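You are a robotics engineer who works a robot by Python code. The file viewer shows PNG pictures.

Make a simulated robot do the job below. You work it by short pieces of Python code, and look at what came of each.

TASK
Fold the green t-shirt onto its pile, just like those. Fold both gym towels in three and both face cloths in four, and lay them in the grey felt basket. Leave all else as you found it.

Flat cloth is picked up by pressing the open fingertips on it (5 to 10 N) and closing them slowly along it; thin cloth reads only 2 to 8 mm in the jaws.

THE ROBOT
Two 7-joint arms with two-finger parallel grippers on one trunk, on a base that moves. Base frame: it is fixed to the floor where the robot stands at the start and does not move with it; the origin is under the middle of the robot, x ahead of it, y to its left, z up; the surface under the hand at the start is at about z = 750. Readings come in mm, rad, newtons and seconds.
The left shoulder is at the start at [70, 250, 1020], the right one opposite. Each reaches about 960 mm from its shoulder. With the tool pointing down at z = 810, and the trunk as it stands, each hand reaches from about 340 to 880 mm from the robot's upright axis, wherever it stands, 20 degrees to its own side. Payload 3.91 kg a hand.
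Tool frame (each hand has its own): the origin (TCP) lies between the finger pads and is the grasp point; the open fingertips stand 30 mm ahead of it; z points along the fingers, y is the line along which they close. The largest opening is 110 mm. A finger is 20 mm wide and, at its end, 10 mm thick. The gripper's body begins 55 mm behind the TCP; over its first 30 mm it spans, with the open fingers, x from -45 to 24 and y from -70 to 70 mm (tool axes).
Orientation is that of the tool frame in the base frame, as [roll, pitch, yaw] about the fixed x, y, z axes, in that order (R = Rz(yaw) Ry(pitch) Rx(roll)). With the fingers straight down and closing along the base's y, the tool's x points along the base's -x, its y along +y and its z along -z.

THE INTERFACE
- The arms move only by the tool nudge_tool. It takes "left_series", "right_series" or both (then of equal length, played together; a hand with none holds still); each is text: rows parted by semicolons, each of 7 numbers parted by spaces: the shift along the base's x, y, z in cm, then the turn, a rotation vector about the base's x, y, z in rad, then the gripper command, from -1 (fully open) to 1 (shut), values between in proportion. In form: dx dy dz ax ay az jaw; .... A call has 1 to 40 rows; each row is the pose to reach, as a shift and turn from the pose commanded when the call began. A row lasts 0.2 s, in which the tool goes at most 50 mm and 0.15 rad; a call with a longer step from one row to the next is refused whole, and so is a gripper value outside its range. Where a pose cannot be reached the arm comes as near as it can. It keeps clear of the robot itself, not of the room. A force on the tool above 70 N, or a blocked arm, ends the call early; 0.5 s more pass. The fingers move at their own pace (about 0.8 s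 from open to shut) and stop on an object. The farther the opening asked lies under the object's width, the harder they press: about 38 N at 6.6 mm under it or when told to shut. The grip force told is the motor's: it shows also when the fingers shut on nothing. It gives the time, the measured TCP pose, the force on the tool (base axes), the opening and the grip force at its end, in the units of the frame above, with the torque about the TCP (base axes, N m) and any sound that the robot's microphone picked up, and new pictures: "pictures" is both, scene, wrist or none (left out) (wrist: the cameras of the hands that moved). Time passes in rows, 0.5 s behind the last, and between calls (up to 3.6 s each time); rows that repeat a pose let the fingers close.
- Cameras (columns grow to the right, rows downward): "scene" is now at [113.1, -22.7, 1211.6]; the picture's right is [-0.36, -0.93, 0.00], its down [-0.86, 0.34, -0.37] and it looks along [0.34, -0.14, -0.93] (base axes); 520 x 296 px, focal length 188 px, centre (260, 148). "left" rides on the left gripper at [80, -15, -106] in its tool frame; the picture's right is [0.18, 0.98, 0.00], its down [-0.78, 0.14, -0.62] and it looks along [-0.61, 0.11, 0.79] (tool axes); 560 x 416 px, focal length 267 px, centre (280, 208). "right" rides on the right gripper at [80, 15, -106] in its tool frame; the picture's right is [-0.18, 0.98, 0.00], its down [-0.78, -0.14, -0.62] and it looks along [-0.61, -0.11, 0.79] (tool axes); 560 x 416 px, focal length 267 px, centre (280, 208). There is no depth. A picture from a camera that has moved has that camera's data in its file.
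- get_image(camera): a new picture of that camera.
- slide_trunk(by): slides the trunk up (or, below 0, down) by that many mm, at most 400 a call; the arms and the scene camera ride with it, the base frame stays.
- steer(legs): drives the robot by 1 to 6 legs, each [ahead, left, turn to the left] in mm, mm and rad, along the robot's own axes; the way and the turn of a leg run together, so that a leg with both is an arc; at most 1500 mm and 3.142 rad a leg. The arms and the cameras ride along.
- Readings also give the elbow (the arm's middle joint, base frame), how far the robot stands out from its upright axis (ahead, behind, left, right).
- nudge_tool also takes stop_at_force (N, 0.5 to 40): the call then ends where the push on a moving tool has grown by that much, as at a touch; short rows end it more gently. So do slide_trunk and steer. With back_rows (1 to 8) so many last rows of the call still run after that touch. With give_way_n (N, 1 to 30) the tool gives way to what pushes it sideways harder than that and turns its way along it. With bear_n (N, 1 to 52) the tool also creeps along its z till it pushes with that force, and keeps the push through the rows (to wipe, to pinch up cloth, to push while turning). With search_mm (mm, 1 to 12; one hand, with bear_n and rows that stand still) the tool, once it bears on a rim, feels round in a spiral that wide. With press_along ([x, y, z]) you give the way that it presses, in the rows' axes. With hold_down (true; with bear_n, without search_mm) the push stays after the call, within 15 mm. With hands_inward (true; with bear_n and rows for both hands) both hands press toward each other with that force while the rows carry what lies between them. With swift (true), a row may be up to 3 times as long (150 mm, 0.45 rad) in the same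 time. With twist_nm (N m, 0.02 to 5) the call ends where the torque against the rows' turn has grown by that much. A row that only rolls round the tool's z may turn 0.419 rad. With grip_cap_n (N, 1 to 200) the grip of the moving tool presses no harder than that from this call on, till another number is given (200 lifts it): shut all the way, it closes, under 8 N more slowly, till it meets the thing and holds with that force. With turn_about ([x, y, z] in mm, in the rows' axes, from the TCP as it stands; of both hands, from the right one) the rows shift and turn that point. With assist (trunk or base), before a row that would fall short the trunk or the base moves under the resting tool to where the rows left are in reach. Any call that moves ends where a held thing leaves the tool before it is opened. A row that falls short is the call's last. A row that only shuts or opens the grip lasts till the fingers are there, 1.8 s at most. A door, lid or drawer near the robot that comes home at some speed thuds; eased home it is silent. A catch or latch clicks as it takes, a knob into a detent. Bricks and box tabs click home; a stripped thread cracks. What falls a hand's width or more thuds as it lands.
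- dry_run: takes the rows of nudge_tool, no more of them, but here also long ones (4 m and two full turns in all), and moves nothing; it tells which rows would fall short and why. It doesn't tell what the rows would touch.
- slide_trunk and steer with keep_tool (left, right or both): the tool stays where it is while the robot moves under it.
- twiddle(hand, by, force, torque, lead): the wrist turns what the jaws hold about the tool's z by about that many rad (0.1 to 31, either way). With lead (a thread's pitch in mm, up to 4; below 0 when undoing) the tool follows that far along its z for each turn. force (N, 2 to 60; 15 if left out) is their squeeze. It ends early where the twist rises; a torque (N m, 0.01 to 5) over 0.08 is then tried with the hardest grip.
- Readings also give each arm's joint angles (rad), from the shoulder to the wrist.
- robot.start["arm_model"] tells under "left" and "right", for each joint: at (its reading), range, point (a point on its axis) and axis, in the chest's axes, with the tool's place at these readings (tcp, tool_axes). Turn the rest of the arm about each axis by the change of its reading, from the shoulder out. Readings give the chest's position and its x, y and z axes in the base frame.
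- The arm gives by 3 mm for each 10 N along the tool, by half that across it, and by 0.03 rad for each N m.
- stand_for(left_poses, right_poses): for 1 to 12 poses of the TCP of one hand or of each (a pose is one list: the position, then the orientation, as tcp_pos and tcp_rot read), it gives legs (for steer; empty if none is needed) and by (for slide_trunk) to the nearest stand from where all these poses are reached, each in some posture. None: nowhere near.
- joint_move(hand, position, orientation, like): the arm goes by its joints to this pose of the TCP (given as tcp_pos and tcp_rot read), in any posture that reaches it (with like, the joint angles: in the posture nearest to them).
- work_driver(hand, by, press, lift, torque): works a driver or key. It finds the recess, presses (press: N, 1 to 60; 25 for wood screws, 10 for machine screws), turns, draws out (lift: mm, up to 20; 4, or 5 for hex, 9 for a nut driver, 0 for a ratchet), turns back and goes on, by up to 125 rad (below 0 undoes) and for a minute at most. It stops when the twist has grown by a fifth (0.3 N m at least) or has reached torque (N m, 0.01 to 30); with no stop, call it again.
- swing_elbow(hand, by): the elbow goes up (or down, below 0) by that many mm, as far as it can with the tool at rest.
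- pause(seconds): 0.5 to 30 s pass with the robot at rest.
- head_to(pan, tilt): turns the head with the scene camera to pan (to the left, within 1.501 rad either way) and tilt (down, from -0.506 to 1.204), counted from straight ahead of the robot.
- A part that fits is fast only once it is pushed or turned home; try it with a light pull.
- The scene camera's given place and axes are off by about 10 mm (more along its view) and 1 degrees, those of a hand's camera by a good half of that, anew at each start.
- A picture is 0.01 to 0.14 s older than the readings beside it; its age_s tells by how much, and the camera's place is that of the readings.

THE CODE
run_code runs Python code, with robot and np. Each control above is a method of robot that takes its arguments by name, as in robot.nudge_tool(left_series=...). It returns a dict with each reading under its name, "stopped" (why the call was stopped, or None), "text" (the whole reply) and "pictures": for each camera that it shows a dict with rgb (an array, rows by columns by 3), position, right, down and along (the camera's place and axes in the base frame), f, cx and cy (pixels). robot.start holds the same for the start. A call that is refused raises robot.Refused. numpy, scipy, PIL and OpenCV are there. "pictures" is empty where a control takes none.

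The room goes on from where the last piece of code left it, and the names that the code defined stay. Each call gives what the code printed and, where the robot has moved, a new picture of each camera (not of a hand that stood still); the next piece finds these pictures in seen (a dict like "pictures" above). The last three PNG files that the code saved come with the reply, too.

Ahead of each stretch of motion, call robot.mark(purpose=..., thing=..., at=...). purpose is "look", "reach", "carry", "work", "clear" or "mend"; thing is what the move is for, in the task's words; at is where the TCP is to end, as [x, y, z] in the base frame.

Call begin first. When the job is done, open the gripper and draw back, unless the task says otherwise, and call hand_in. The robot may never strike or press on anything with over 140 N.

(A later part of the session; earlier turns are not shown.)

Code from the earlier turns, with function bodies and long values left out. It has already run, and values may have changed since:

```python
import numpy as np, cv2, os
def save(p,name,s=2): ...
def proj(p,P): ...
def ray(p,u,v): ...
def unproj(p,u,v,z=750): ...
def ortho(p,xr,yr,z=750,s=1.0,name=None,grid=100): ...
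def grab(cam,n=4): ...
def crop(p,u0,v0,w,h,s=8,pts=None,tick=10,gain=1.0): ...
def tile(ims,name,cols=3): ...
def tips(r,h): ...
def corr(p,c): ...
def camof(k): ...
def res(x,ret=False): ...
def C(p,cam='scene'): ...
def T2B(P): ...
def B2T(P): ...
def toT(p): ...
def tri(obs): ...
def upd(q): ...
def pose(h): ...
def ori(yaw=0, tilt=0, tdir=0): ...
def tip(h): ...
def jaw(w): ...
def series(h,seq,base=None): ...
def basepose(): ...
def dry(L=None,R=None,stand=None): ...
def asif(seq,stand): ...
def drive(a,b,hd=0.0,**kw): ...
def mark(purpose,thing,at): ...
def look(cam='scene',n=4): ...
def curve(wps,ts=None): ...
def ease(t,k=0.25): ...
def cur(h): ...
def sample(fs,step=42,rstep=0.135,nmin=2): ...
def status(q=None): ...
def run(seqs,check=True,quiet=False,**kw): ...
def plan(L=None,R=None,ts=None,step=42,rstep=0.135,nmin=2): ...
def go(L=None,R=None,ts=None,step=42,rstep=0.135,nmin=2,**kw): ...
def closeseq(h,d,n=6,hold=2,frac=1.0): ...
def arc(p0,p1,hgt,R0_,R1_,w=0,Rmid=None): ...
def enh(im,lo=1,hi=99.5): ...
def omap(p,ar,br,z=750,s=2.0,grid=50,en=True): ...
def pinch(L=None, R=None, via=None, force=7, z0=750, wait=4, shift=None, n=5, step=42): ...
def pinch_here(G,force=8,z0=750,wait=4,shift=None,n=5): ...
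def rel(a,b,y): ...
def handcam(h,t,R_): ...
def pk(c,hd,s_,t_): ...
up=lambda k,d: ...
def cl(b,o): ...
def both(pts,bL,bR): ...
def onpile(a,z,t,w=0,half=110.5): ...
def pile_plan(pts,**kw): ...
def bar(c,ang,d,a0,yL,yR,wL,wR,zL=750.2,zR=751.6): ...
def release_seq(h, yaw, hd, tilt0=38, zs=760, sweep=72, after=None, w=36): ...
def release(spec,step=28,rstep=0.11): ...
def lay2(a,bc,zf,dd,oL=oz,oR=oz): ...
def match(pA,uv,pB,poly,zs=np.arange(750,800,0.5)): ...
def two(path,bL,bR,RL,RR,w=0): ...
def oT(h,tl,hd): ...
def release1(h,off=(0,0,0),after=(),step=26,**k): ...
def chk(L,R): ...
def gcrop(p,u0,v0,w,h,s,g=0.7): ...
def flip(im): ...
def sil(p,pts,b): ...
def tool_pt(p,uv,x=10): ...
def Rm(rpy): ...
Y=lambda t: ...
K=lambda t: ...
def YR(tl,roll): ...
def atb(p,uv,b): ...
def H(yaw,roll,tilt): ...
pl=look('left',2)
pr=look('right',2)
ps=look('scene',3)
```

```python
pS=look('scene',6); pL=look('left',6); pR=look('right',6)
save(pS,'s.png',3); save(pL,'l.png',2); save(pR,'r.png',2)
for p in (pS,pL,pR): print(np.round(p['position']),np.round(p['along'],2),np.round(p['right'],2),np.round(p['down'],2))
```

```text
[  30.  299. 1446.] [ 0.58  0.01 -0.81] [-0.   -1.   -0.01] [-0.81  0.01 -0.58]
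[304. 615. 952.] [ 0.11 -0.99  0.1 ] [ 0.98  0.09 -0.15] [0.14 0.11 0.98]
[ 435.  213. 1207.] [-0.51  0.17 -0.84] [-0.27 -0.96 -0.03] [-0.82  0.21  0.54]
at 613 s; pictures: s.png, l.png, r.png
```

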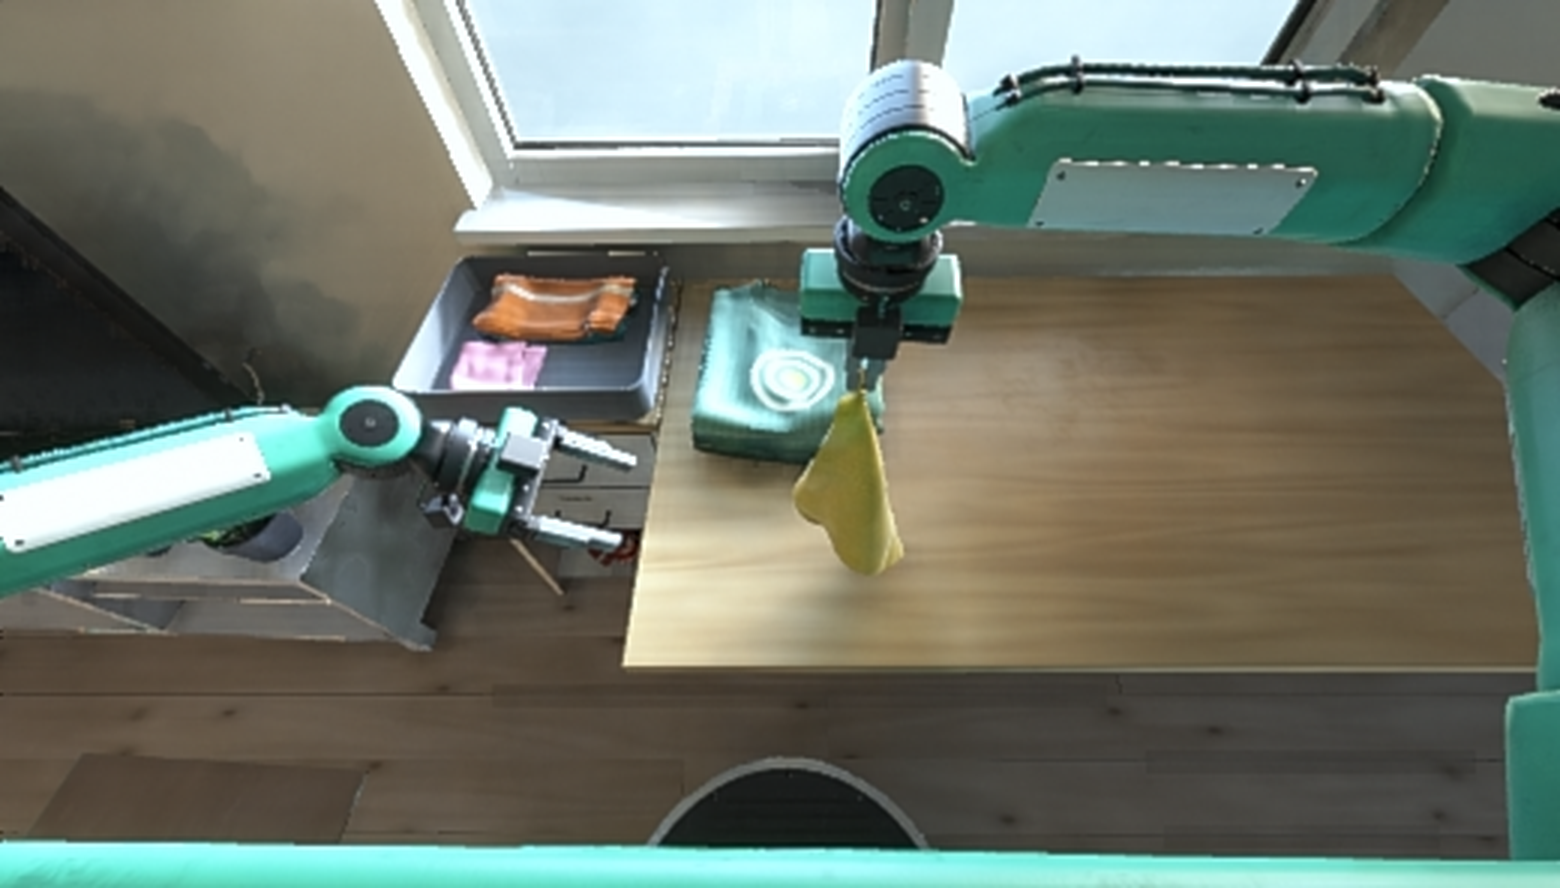

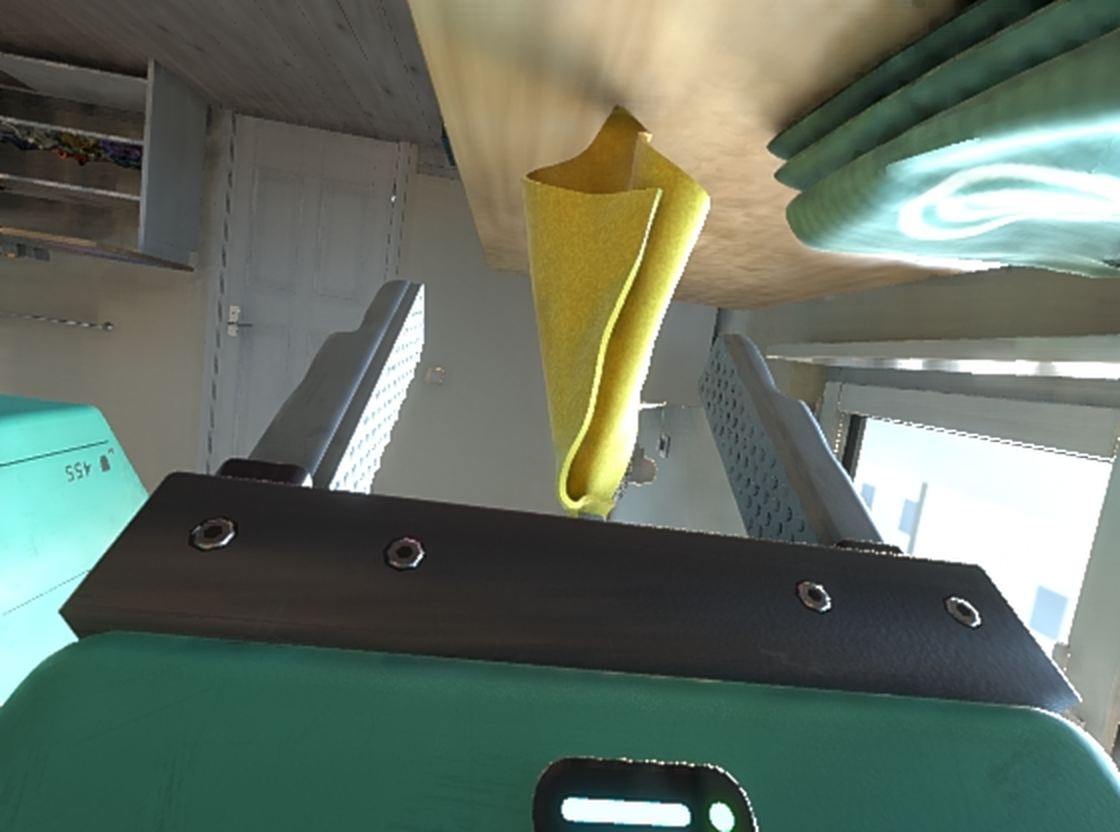

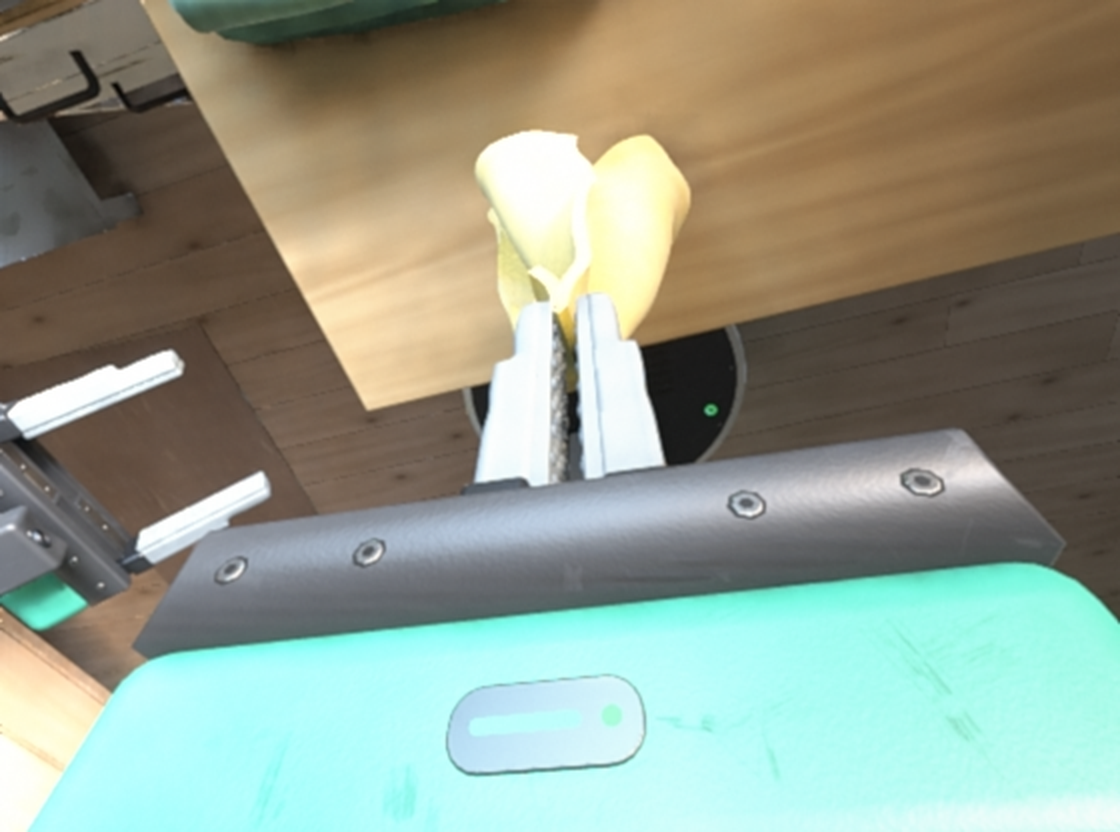

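```python
tile([gcrop(pL,250,40,120,120,6,1.0),gcrop(pR,220,55,120,120,6,2.5),gcrop(pS,245,120,72,72,10,0.8)],'t.png',2)
print(tri([(pL,(330,95)),(pR,(244,106))]))
print(tri([(pL,(330,95)),(pS,(264,165))]))
print(tri([(pL,(330,95)),(pR,(244,106)),(pS,(264,165))]))
```

```text
(array([377.784, 289.383, 842.145]), [[-0.4, 0.0], [-0.2, -0.4]])
(array([381.362, 290.506, 844.333]), [[2.4, 2.2], [0.0, 1.0]])
(array([379.959, 289.855, 844.864]), [[1.0, 2.6], [-1.4, -1.5], [0.2, 1.3]])
at 613 s; pictures: t.png
```

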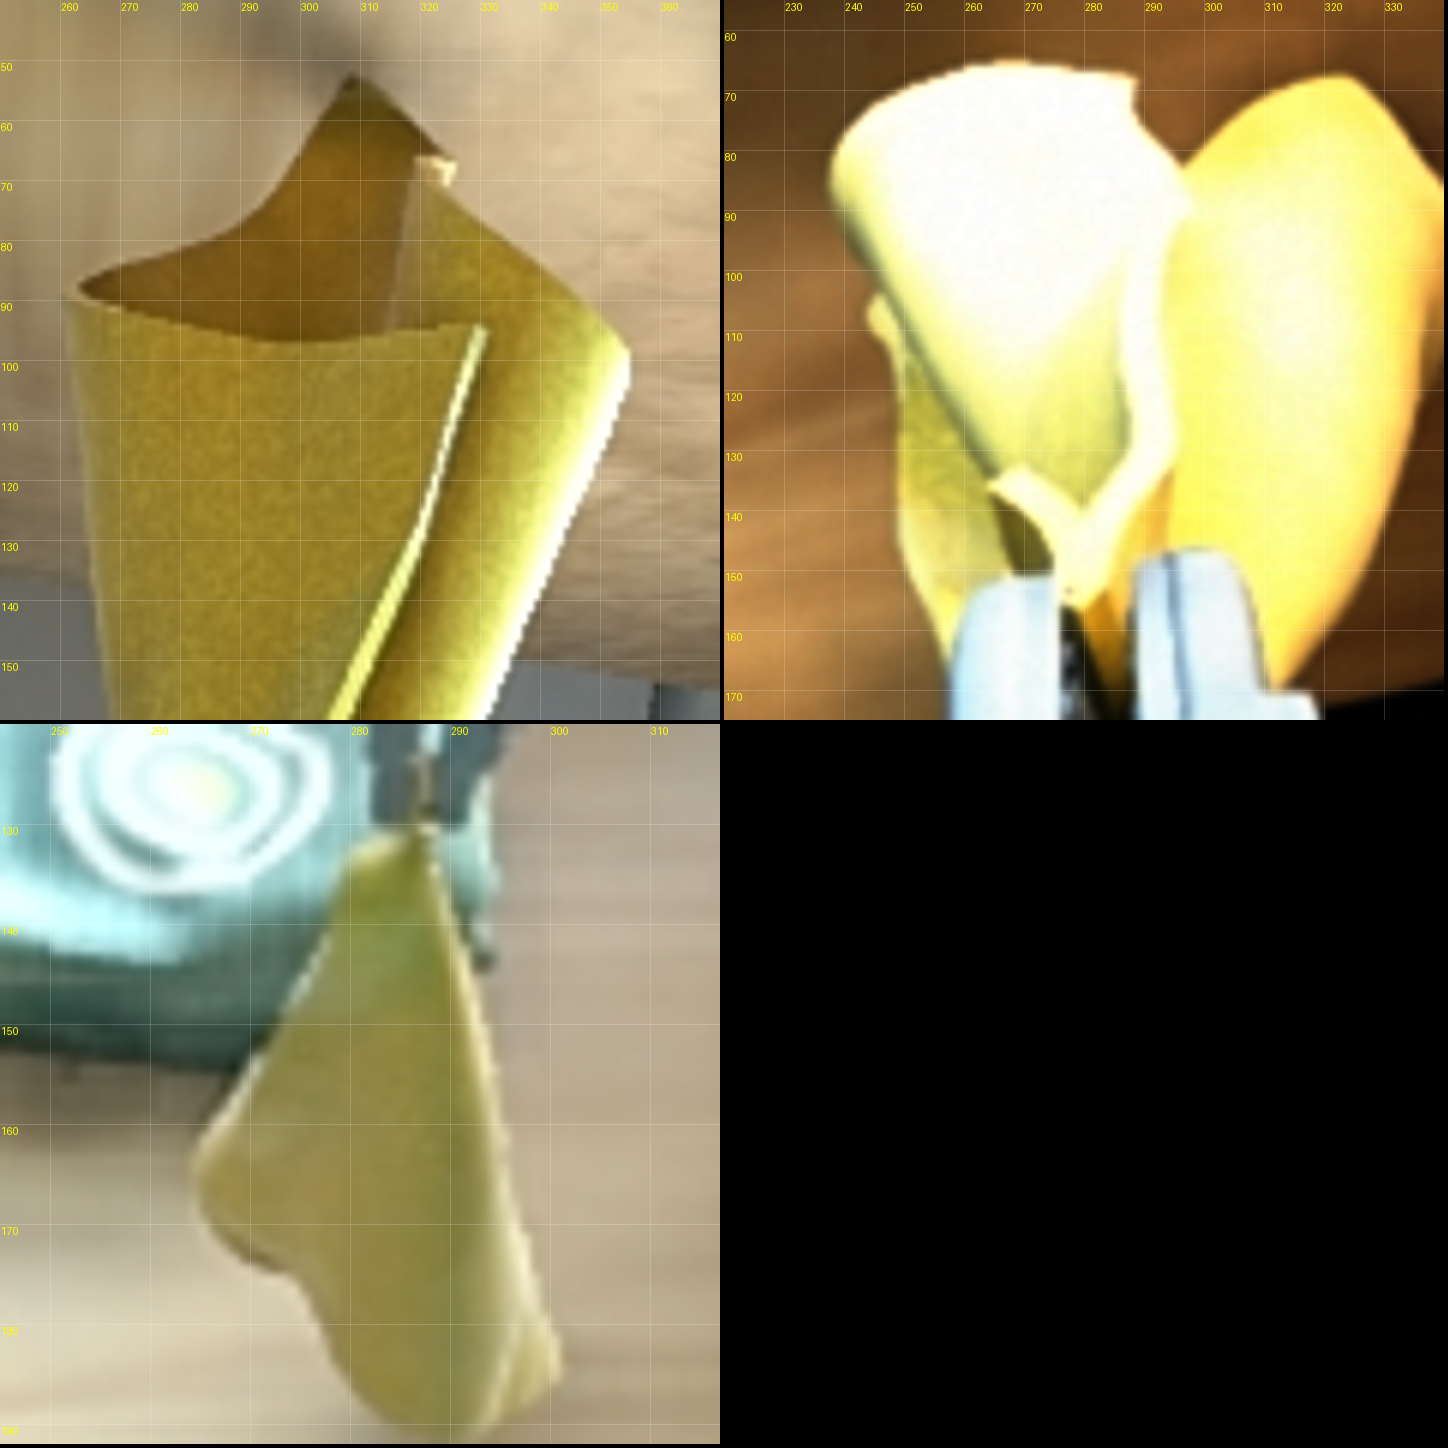

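```python
def m2(pA,uv,pB,poly,ds=np.arange(250,480,1.0)):
    poly=np.array(poly,float); dense=np.concatenate([np.linspace(poly[i],poly[i+1],30) for i in range(len(poly)-1)])
    d=ray(pA,*uv); d=d/np.linalg.norm(d); out=[]
    for s_ in ds:
        P=np.array(pA['position'])+d*s_; q=proj(pB,P)[0]; out.append((np.linalg.norm(dense-q,axis=1).min(),P))
    e,P=min(out,key=lambda x:x[0]); return round(e,1),np.round(P)
eR=[(244,106),(248,114),(249,125),(249,145),(257,165)]
for uv in [(330,95),(326,110),(321,127),(314,143),(306,160),(301,180)]: print('AD',uv,m2(pL,uv,pR,eR))
lowS=[(263.5,165),(266,170),(270,173),(274,175),(277,181),(280,188),(285,191),(292,191)]
for uv in [(330,95),(315,95),(300,97),(285,95),(270,92),(262,88)]: print('low',uv,m2(pL,uv,pS,lowS))
lobeR=[(287,68),(268,65),(250,69),(241,76),(238,85),(241,93),(250,107),(258,122),(265,133)]
for uv in [(355,100),(345,87),(335,79),(325,72),(345,130),(333,158)]: print('lobe',uv,m2(pL,uv,pR,lobeR))
lobeL=[(318,66),(325,72),(335,79),(345,87),(355,100)]
for uv in lobeR[:6]: print('lobeR',uv,m2(pR,uv,pL,lobeL,np.arange(300,520,1.0)))
print(robot.start['arm_model']['right'])
```

```text
AD (330, 95) (np.float64(0.9), array([378., 290., 842.]))
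AD (326, 110) (np.float64(0.3), array([377., 286., 859.]))
AD (321, 127) (np.float64(0.1), array([376., 280., 879.]))
AD (314, 143) (np.float64(0.2), array([371., 278., 899.]))
AD (306, 160) (np.float64(0.3), array([364., 276., 921.]))
AD (301, 180) (np.float64(0.3), array([362., 273., 947.]))
low (330, 95) (np.float64(0.1), array([378., 289., 842.]))
low (315, 95) (np.float64(0.1), array([362., 279., 842.]))
low (300, 97) (np.float64(0.1), array([347., 255., 840.]))
low (285, 95) (np.float64(0.1), array([328., 247., 838.]))
low (270, 92) (np.float64(0.1), array([308., 240., 836.]))
low (262, 88) (np.float64(0.1), array([296., 228., 829.]))
lobe (355, 100) (np.float64(0.6), array([416., 269., 835.]))
lobe (345, 87) (np.float64(0.1), array([409., 239., 811.]))
lobe (335, 79) (np.float64(0.3), array([381., 289., 823.]))
lobe (325, 72) (np.float64(0.2), array([368., 287., 816.]))
lobe (345, 130) (np.float64(0.2), array([417., 248., 870.]))
lobe (333, 158) (np.float64(0.3), array([412., 226., 907.]))
lobeR (287, 68) (np.float64(0.2), array([402., 225., 800.]))
lobeR (268, 65) (np.float64(0.3), array([413., 247., 819.]))
lobeR (250, 69) (np.float64(0.1), array([416., 269., 835.]))
lobeR (241, 76) (np.float64(0.2), array([412., 281., 839.]))
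lobeR (238, 85) (np.float64(0.3), array([403., 289., 836.]))
lobeR (241, 93) (np.float64(0.1), array([392., 290., 829.]))
{'at': [1.81462, 0.79081, -1.60989, 1.63729, 1.74865, -1.69053, 0.85451], 'range': [[-1.15192, 2.96706], [-0.40143, 2.56563], [-2.56563, 2.56563], [0.03491, 2.51327], [-2.86234, 2.86234], [-2.00713, 2.00713], [-3.00197, 3.00197]], 'point': [[65.9, -174.5, 0.6], [65.9, -250.1, 0.6], [147.7, -335.4, 21.3], [352.6, -520.4, 72.3], [444.2, -445.1, 90.7], [608.1, -256.8, 122.1], [608.6, -256.8, 67.1]], 'axis': [[0.0, -1.0, -0.0001], [0.2454, 0.0001, -0.9694], [0.6818, -0.711, 0.1725], [-0.2183, 0.0274, 0.9755], [0.6515, 0.7483, 0.1248], [0.7537, -0.6571, 0.0058], [0.008, 0.0003, -1.0]], 'slides': [False, False, False, False, False, False, False], 'tcp': [609.6, -256.7, -67.9], 'tool_axes': [[-1.0, 0.0007, -0.008], [0.0007, 1.0, 0.0003], [0.008, 0.0003, -1.0]]}
at 613 s; pictures: none, as the robot has not moved
```

```python
RD=ori(-100,72,-100); zD=RD[:,2]; print(zD)
G=np.array([362,266,856.])
mark('mend','yellow face cloth',G-zD*30)
go(L=[(G-zD*48,RD,40)],step=36)
pL2=look('left',6); pR2=look('right',6); pS2=look('scene',6)
print(tri([(pL,(330,95)),(pR,(244,106))]))
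tile([gcrop(pL2,180,20,240,240,4,0.9),gcrop(pR2,180,40,160,160,6,2.5)],'t.png',2)
```

```text
[-0.165 -0.937 -0.309]
rows 7 t 615.5 {"left joints allow a turn about the tool's z of": [1.571, -4.887]}
  left tip [369.6 310.  870.6] w 38.8 gf 0.0 F [-0.2  0.5  1.3] elbow [ 192.  804. 1042.] j [ 0.86  0.74 -1.4   1.7   2.38 -0.73 -1.59]
  right tip [ 374.9  229.6 1062.2] w 5.1 gf 5.3 F [-0.1 -0.1  0.1] elbow [ 299. -139. 1282.] j [ 1.69  0.53 -1.58  2.04  1.58 -1.56 -1.57]
(array([377.784, 289.383, 842.145]), [[-0.4, 0.0], [-0.2, -0.4]])
at 616 s; pictures: scene, left, t.png
```

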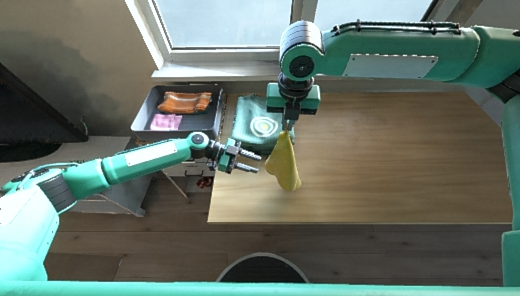

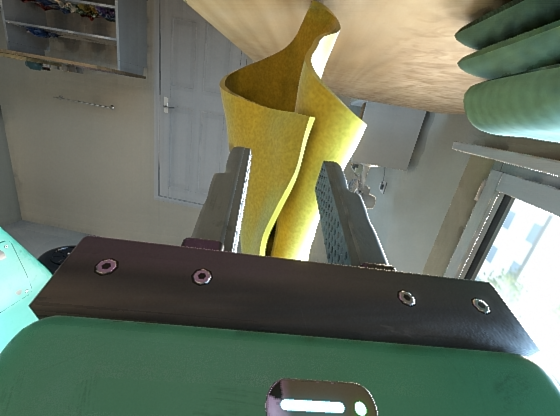

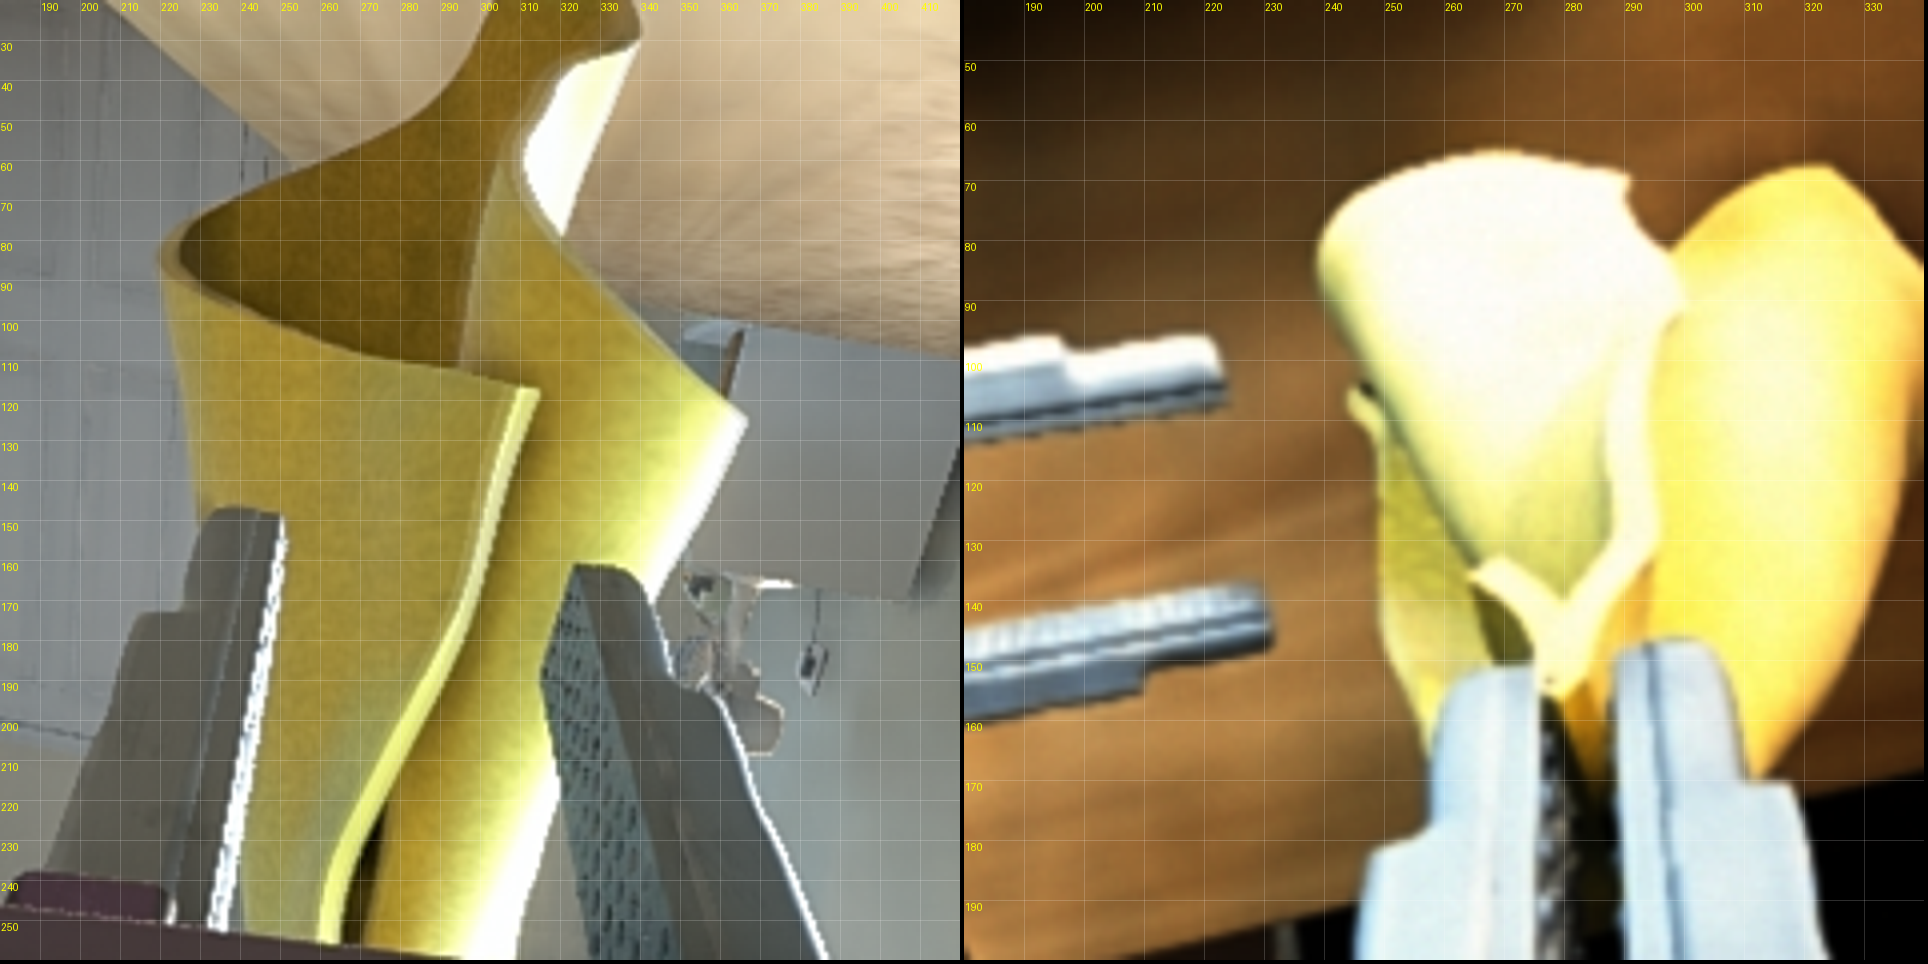

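```python
print(tri([(pL,(329.5,94.5)),(pL2,(312,117))])); print(tri([(pR2,(244,106)),(pL2,(312,117))]))
print('lobe tip',tri([(pL,(355,100)),(pL2,(367,125))]))
lobeR=[(291,69),(268,65),(250,69),(241,76),(239,85),(241,93)]
for uv in [(367,125),(355,113),(340,98),(325,84),(312,70),(306,60)]: print('lobe',uv,m2(pL2,uv,pL,[(318,66),(325,72),(335,79),(345,87),(355,100)],np.arange(140,330,1.)),m2(pL2,uv,pR2,lobeR,np.arange(140,330,1.)))
eR=[(244,106),(248,114),(249,125),(249,145),(257,165)]
for uv in [(312,117),(305,135),(300,155),(295,178),(280,208),(266,235)]: print('AD',uv,m2(pL2,uv,pR2,eR,np.arange(120,300,1.)))
for uv in [(312,117),(295,112),(270,108),(245,100),(225,90)]: print('low',uv,m2(pL2,uv,pL,[(330,95),(315,95),(300,97),(285,95),(270,92),(262,88)],np.arange(120,300,1.)),m2(pL2,uv,pS2,lowS,np.arange(120,300,1.)))
# left fingertips as the right camera sees them
t=tip('left'); R=pose('left')[1]
for sy in(-1,1): print(proj(pR2,t+R[:,1]*sy*24.5)[0].round(1),proj(pL2,t+R[:,1]*sy*19.5+R[:,0]*10)[0].round(1))
```

```text
(array([378.469, 287.12 , 841.049]), [[0.2, 0.3], [-0.5, -0.5]])
(array([378.055, 289.156, 841.398]), [[-0.2, -0.6], [-1.3, -0.1]])
lobe tip (array([412.328, 282.163, 839.972]), [[0.2, 0.1], [-0.4, -0.3]])
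lobe (367, 125) (np.float64(0.5), array([413., 283., 840.])) (np.float64(0.1), array([414., 274., 840.]))
lobe (355, 113) (np.float64(0.2), array([403., 286., 835.])) (np.float64(0.2), array([410., 237., 833.]))
lobe (340, 98) (np.float64(0.1), array([392., 290., 828.])) (np.float64(0.2), array([392., 291., 829.]))
lobe (325, 84) (np.float64(0.2), array([382., 287., 822.])) (np.float64(7.1), array([382., 292., 823.]))
lobe (312, 70) (np.float64(0.1), array([373., 282., 816.])) (np.float64(13.1), array([374., 293., 817.]))
lobe (306, 60) (np.float64(0.1), array([368., 275., 810.])) (np.float64(15.8), array([370., 295., 813.]))
AD (312, 117) (np.float64(1.3), array([379., 290., 841.]))
AD (305, 135) (np.float64(0.3), array([377., 287., 852.]))
AD (300, 155) (np.float64(0.1), array([376., 283., 865.]))
AD (295, 178) (np.float64(0.2), array([376., 279., 882.]))
AD (280, 208) (np.float64(0.2), array([369., 276., 906.]))
AD (266, 235) (np.float64(0.4), array([362., 275., 930.]))
low (312, 117) (np.float64(0.1), array([379., 288., 841.])) (np.float64(0.1), array([379., 288., 841.]))
low (295, 112) (np.float64(0.1), array([367., 277., 840.])) (np.float64(0.1), array([368., 283., 840.]))
low (270, 108) (np.float64(0.2), array([348., 258., 840.])) (np.float64(0.0), array([348., 256., 840.]))
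low (245, 100) (np.float64(0.2), array([326., 245., 838.])) (np.float64(0.1), array([327., 246., 838.]))
low (225, 90) (np.float64(0.1), array([306., 232., 833.])) (np.float64(0.0), array([308., 238., 833.]))
[230.7 140.9] [251.8 146.5]
[222.9 101.1] [323.1 158.4]
at 616 s; pictures: none, as the robot has not moved
```

```python
cy=np.array([np.cos(np.radians(-10)),np.sin(np.radians(-10)),0])
def pf(a,b,z,w): return (np.array([a,b,z])-cy*w/2,RD,w)
mark('mend','yellow face cloth',pf(358,264,852,30)[0]-zD*30)
go(L=[pf(385,294,860,38),pf(383,280,856,36),pf(372,270,853,33),pf(358,263,852,30)],step=9)
pL3=look('left',6); pR3=look('right',6); pS3=look('scene',6)
tile([gcrop(pL3,180,20,240,240,4,0.9),gcrop(pR3,180,40,160,160,6,2.5)],'t.png',2)
```

```text
rows 10 t 618.0 {"left joints allow a turn about the tool's z of": [1.571, -4.887]}
  left tip [343.9 265.2 852.7] w 29.9 gf 0.1 F [-0.3  0.5  1.2] elbow [ 200.  782. 1024.] j [ 0.84  0.67 -1.45  1.72  2.33 -0.61 -1.56]
  right tip [ 375.   229.3 1062.2] w 5.1 gf 5.3 F [-0.3 -0.2  0. ] elbow [ 299. -139. 1282.] j [ 1.69  0.53 -1.58  2.04  1.58 -1.56 -1.57]
at 620 s; pictures: scene, left, t.png
```

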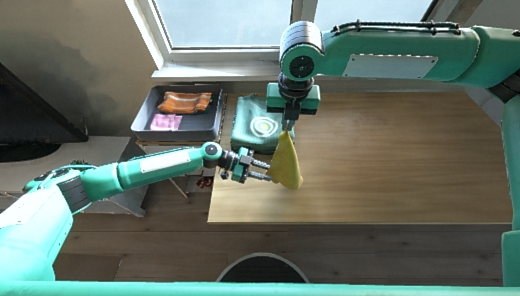

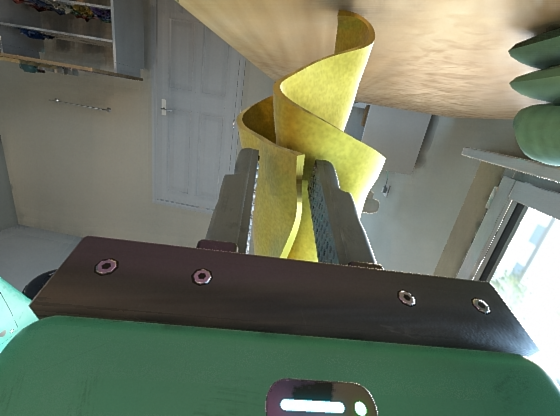

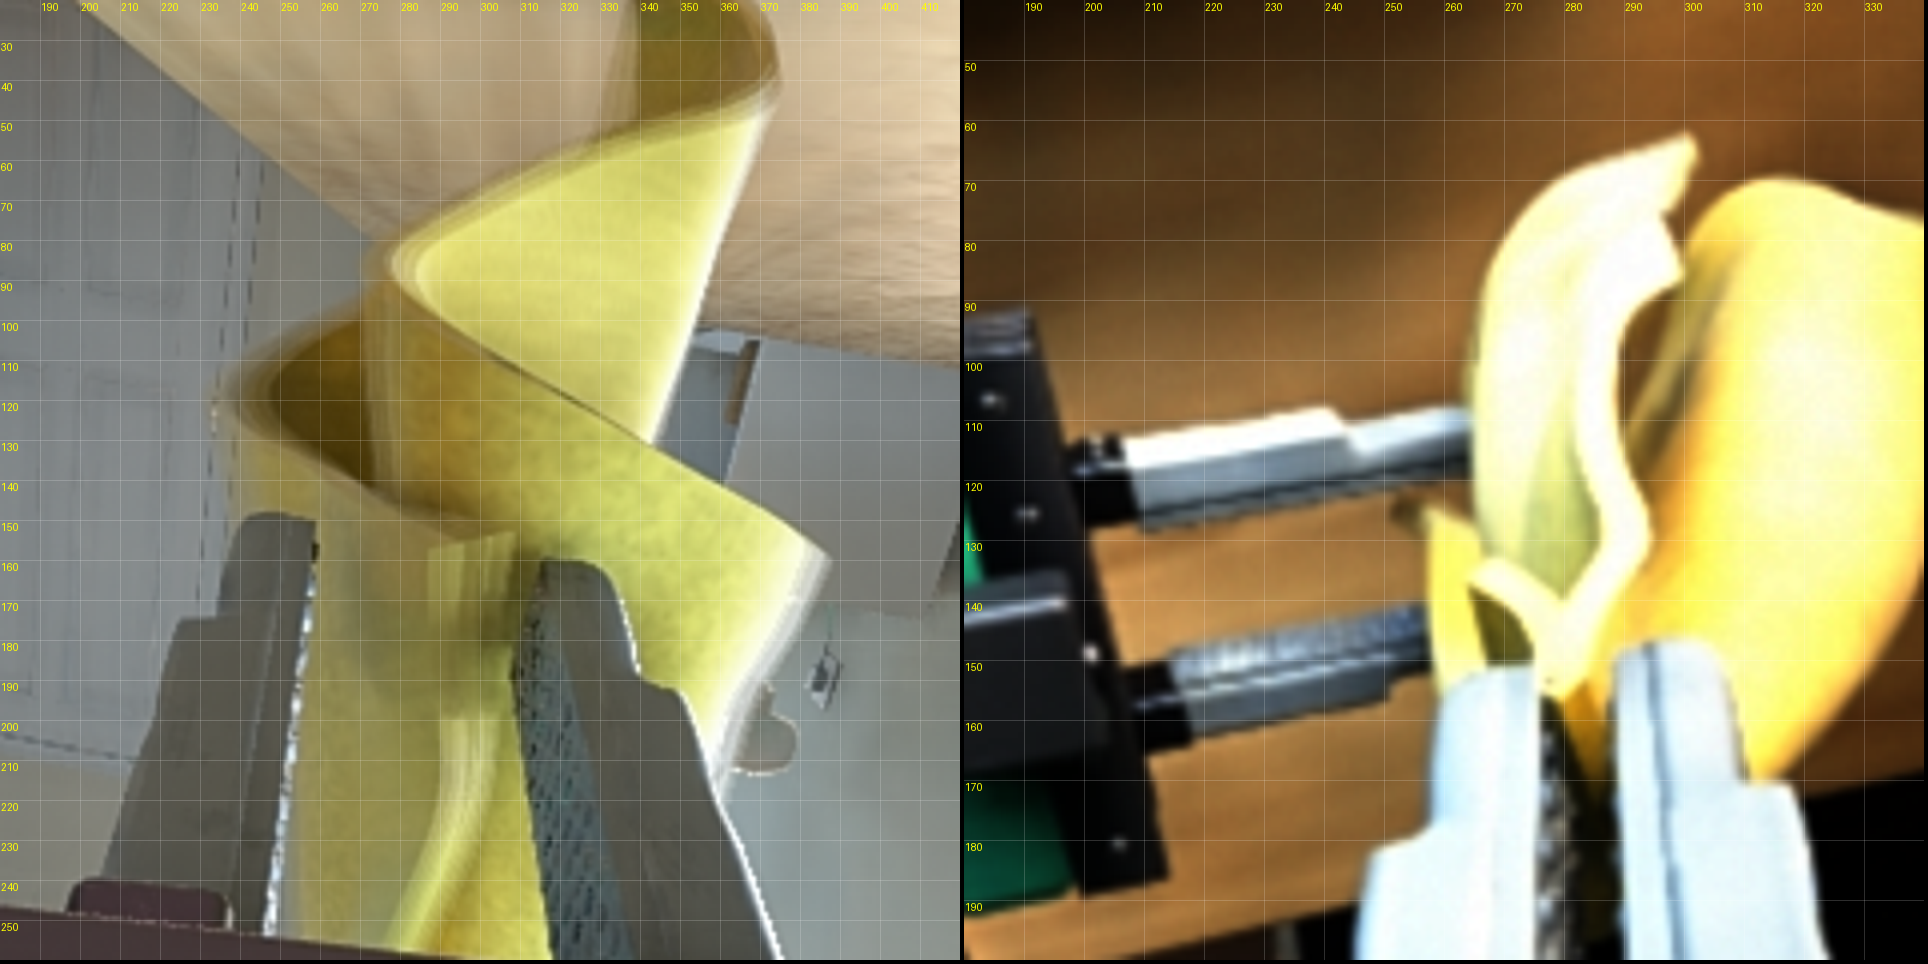

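```python
pL3=look('left',2); pR3=look('right',2)
tile([gcrop(pL3,220,100,120,120,8,0.9),gcrop(pR3,200,80,120,120,8,2.0)],'t.png',2)
t=tip('left'); R=pose('left')[1]
for dz in (0,-10,-20,-30):
  print(dz,[proj(pR3,t+R[:,2]*dz+R[:,1]*sy*15)[0].round(1) for sy in(-1,1)],[proj(pL3,t+R[:,2]*dz+R[:,0]*dx)[0].round(1) for dx in(10,0,-10)])
```

```text
0 [array([269.5, 139.4]), array([266.7, 116.9])] [array([287.9, 152.7]), array([284.4, 168.7]), array([281.2, 183.5])]
-10 [array([262.4, 140.8]), array([259.2, 118.2])] [array([288.3, 161.7]), array([284.6, 178.2]), array([281.2, 193.4])]
-20 [array([255.2, 142.1]), array([251.7, 119.5])] [array([288.8, 171.8]), array([284.9, 188.8]), array([281.3, 204.4])]
-30 [array([247.9, 143.5]), array([244.1, 120.8])] [array([289.4, 183.1]), array([285.2, 200.7]), array([281.4, 216.6])]
at 620 s; pictures: t.png
```

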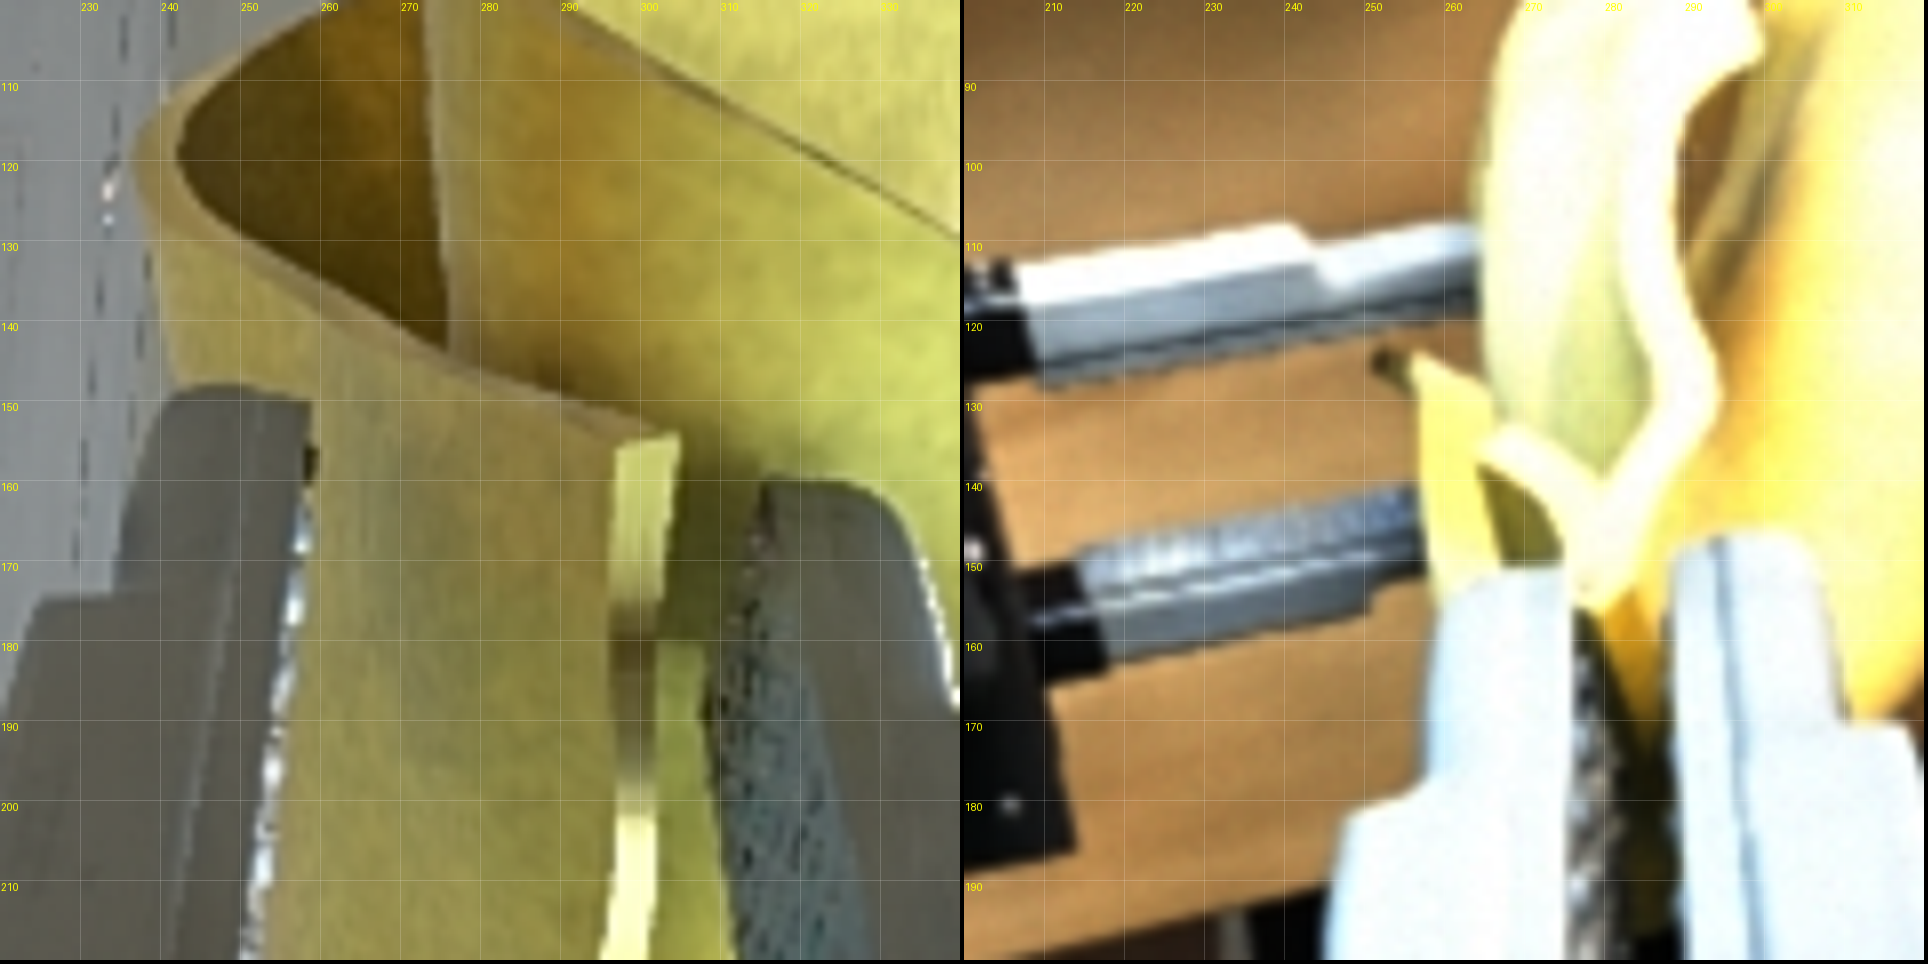

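```python
t0=tip('left'); t1=t0+zD*4+np.array([2,0,-2.])
mark('mend','yellow face cloth',t1-zD*30)
run({'left':[(t0+(t1-t0)*f,RD,w) for f,w in((.4,24),(.8,16),(1,8),(1,0),(1,0),(1,0))]})
pL3=look('left',2); pR3=look('right',2)
tile([gcrop(pL3,220,100,120,120,8,0.9),gcrop(pR3,200,80,120,120,8,2.0)],'t.png',2)
```

```text
rows 6 t 621.5 {'left_mean force': [-0.7, 0.63, 1.3], 'right_mean force': [-0.1, -0.11, 0.06], "left joints allow a turn about the tool's z of": [1.571, -4.887]}
  left tip [345.  261.9 849. ] w 2.7 gf 28.3 F [-0.3  0.9  1.3] elbow [ 205.  777. 1026.] j [ 0.86  0.66 -1.47  1.7   2.34 -0.62 -1.57]
  right tip [ 375.1  229.3 1062.2] w 5.1 gf 5.2 F [-0.1 -0.2  0.1] elbow [ 299. -139. 1282.] j [ 1.69  0.53 -1.58  2.04  1.58 -1.56 -1.57]
at 622 s; pictures: scene, left, t.png
```

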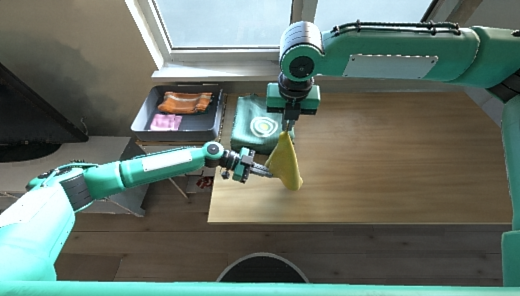

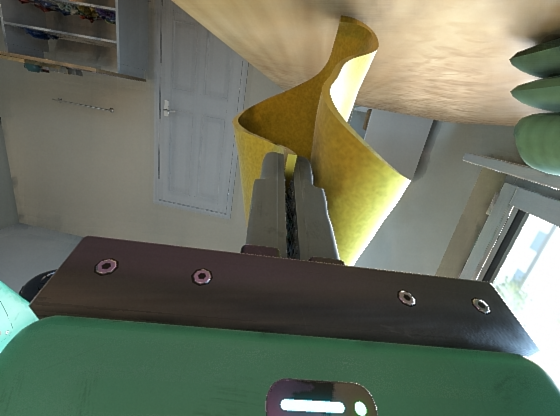

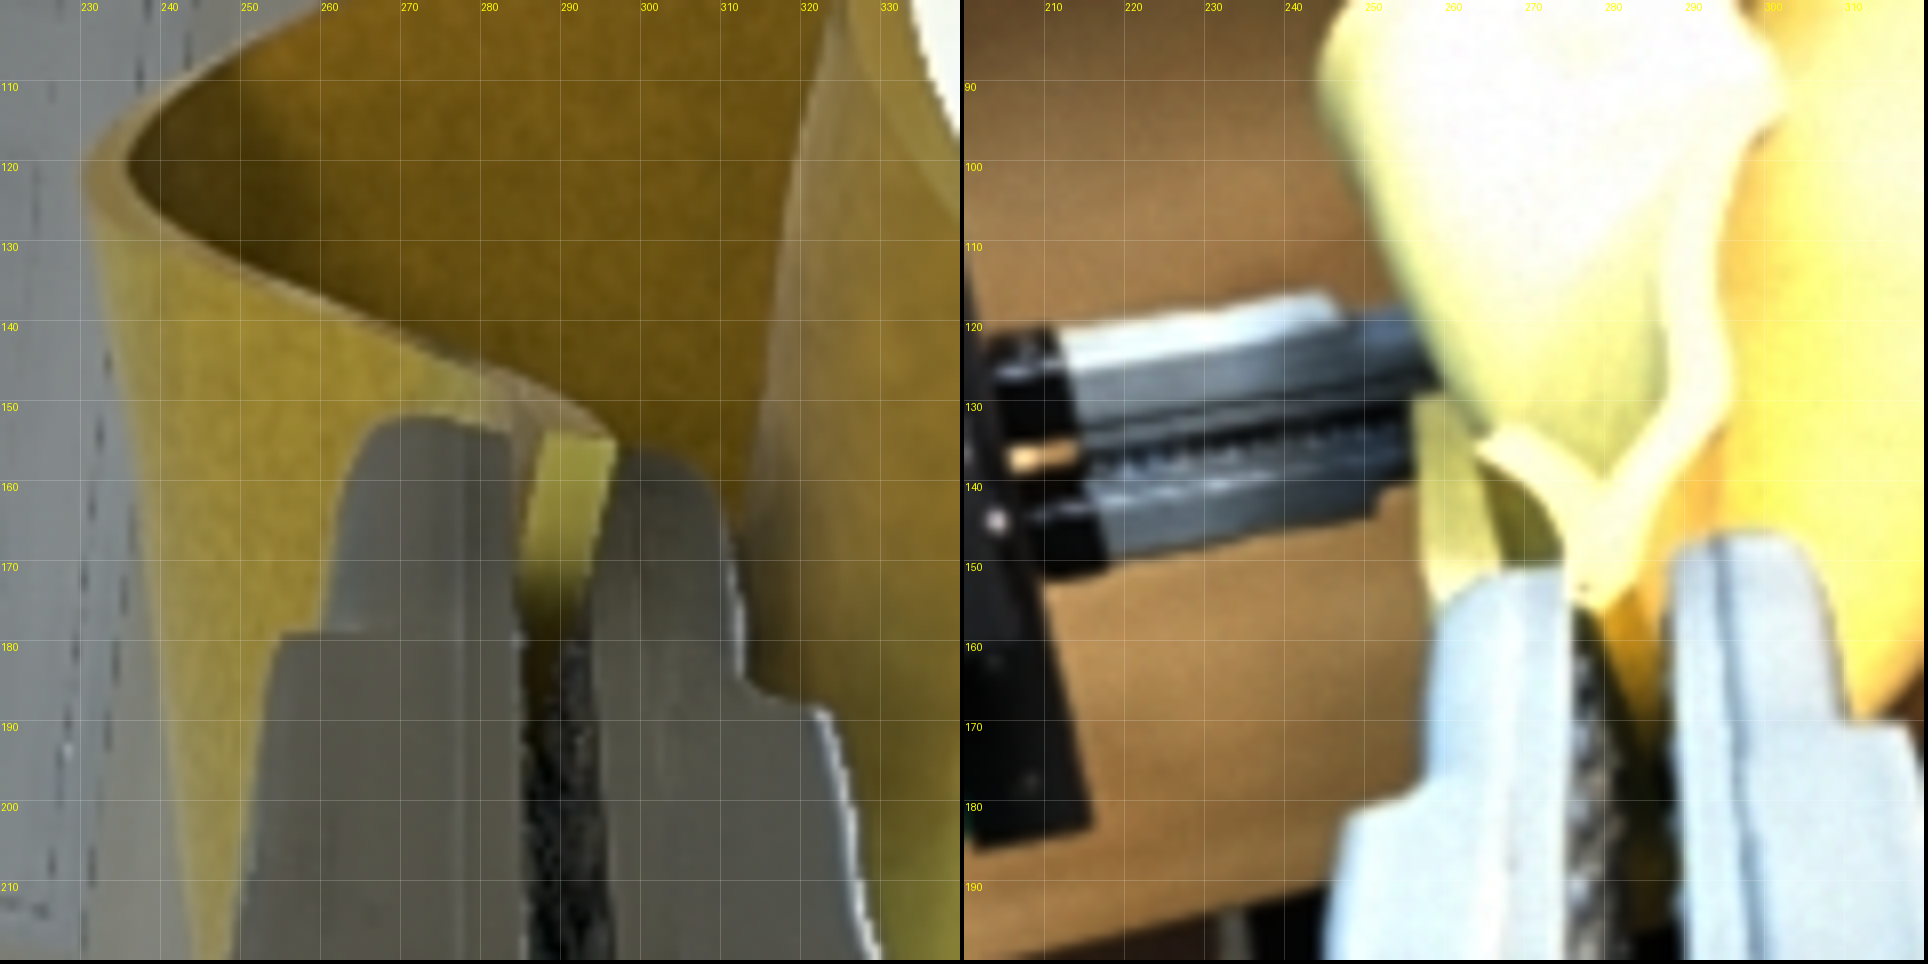

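```python
tR0=tip('right'); tL0=tip('left'); d0=tL0-tR0; r0=np.hypot(d0[1],d0[2]); th0=np.degrees(np.arctan2(d0[1],-d0[2])); print(d0,r0,th0)
a0=226; tR1=np.array([a0,183,1005.])
def fR(s): 
    return (tR0+(tR1-tR0)*np.array([s,s,s**2.2]),ori(175-85*s,6*(1-s),0),0)
def fL(s):
    th=np.radians(th0+(97-th0)*s); r=r0-6*np.sin(np.pi*s)+(226-r0)*s
    yw=-100+10*s
    return (fR(s)[0]+np.array([d0[0]*(1-s),r*np.sin(th),-r*np.cos(th)]),ori(yw,72*(1-s),yw),0)
sq=sample({'left':fL,'right':fR},step=30,rstep=0.1); print(len(sq['left']),sq['left'][-1][0])
mark('mend','yellow face cloth',sq['left'][-1][0]+[0,0,30])
run(sq)
pS=look('scene',3); pL=look('left',2); pR=look('right',2)
tile([gcrop(pS,200,120,130,110,6,0.9),gcrop(pL,120,0,320,260,2,0.9),gcrop(pR,120,0,320,260,2,1.5)],'t.png',2)
```

```text
[ -30.042   32.622 -213.181] 215.66283697550455 8.700123669165405
20 [ 226.     407.315 1032.542]
rows 20 t 627.6 {"left joints allow a turn about the tool's z of": [3.142, -3.142], "right joints allow a turn about the tool's z of": [2.793, -3.142]}
  left tip [ 226.4  407.6 1032.2] w 2.7 gf 27.8 F [ 0.2 -0.2 -0.6] elbow [ 266.  750. 1391.] j [ 2.05  0.58 -1.99  2.44  1.73 -1.18  0.18]
  right tip [ 225.8  183.7 1005.4] w 5.1 gf 4.6 F [-0.2  0.1  0.5] elbow [ 274. -182. 1254.] j [ 1.62  0.66 -1.67  2.44  1.55 -1.5   0.2 ]
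at 629 s; pictures: scene, right, left, t.png
```

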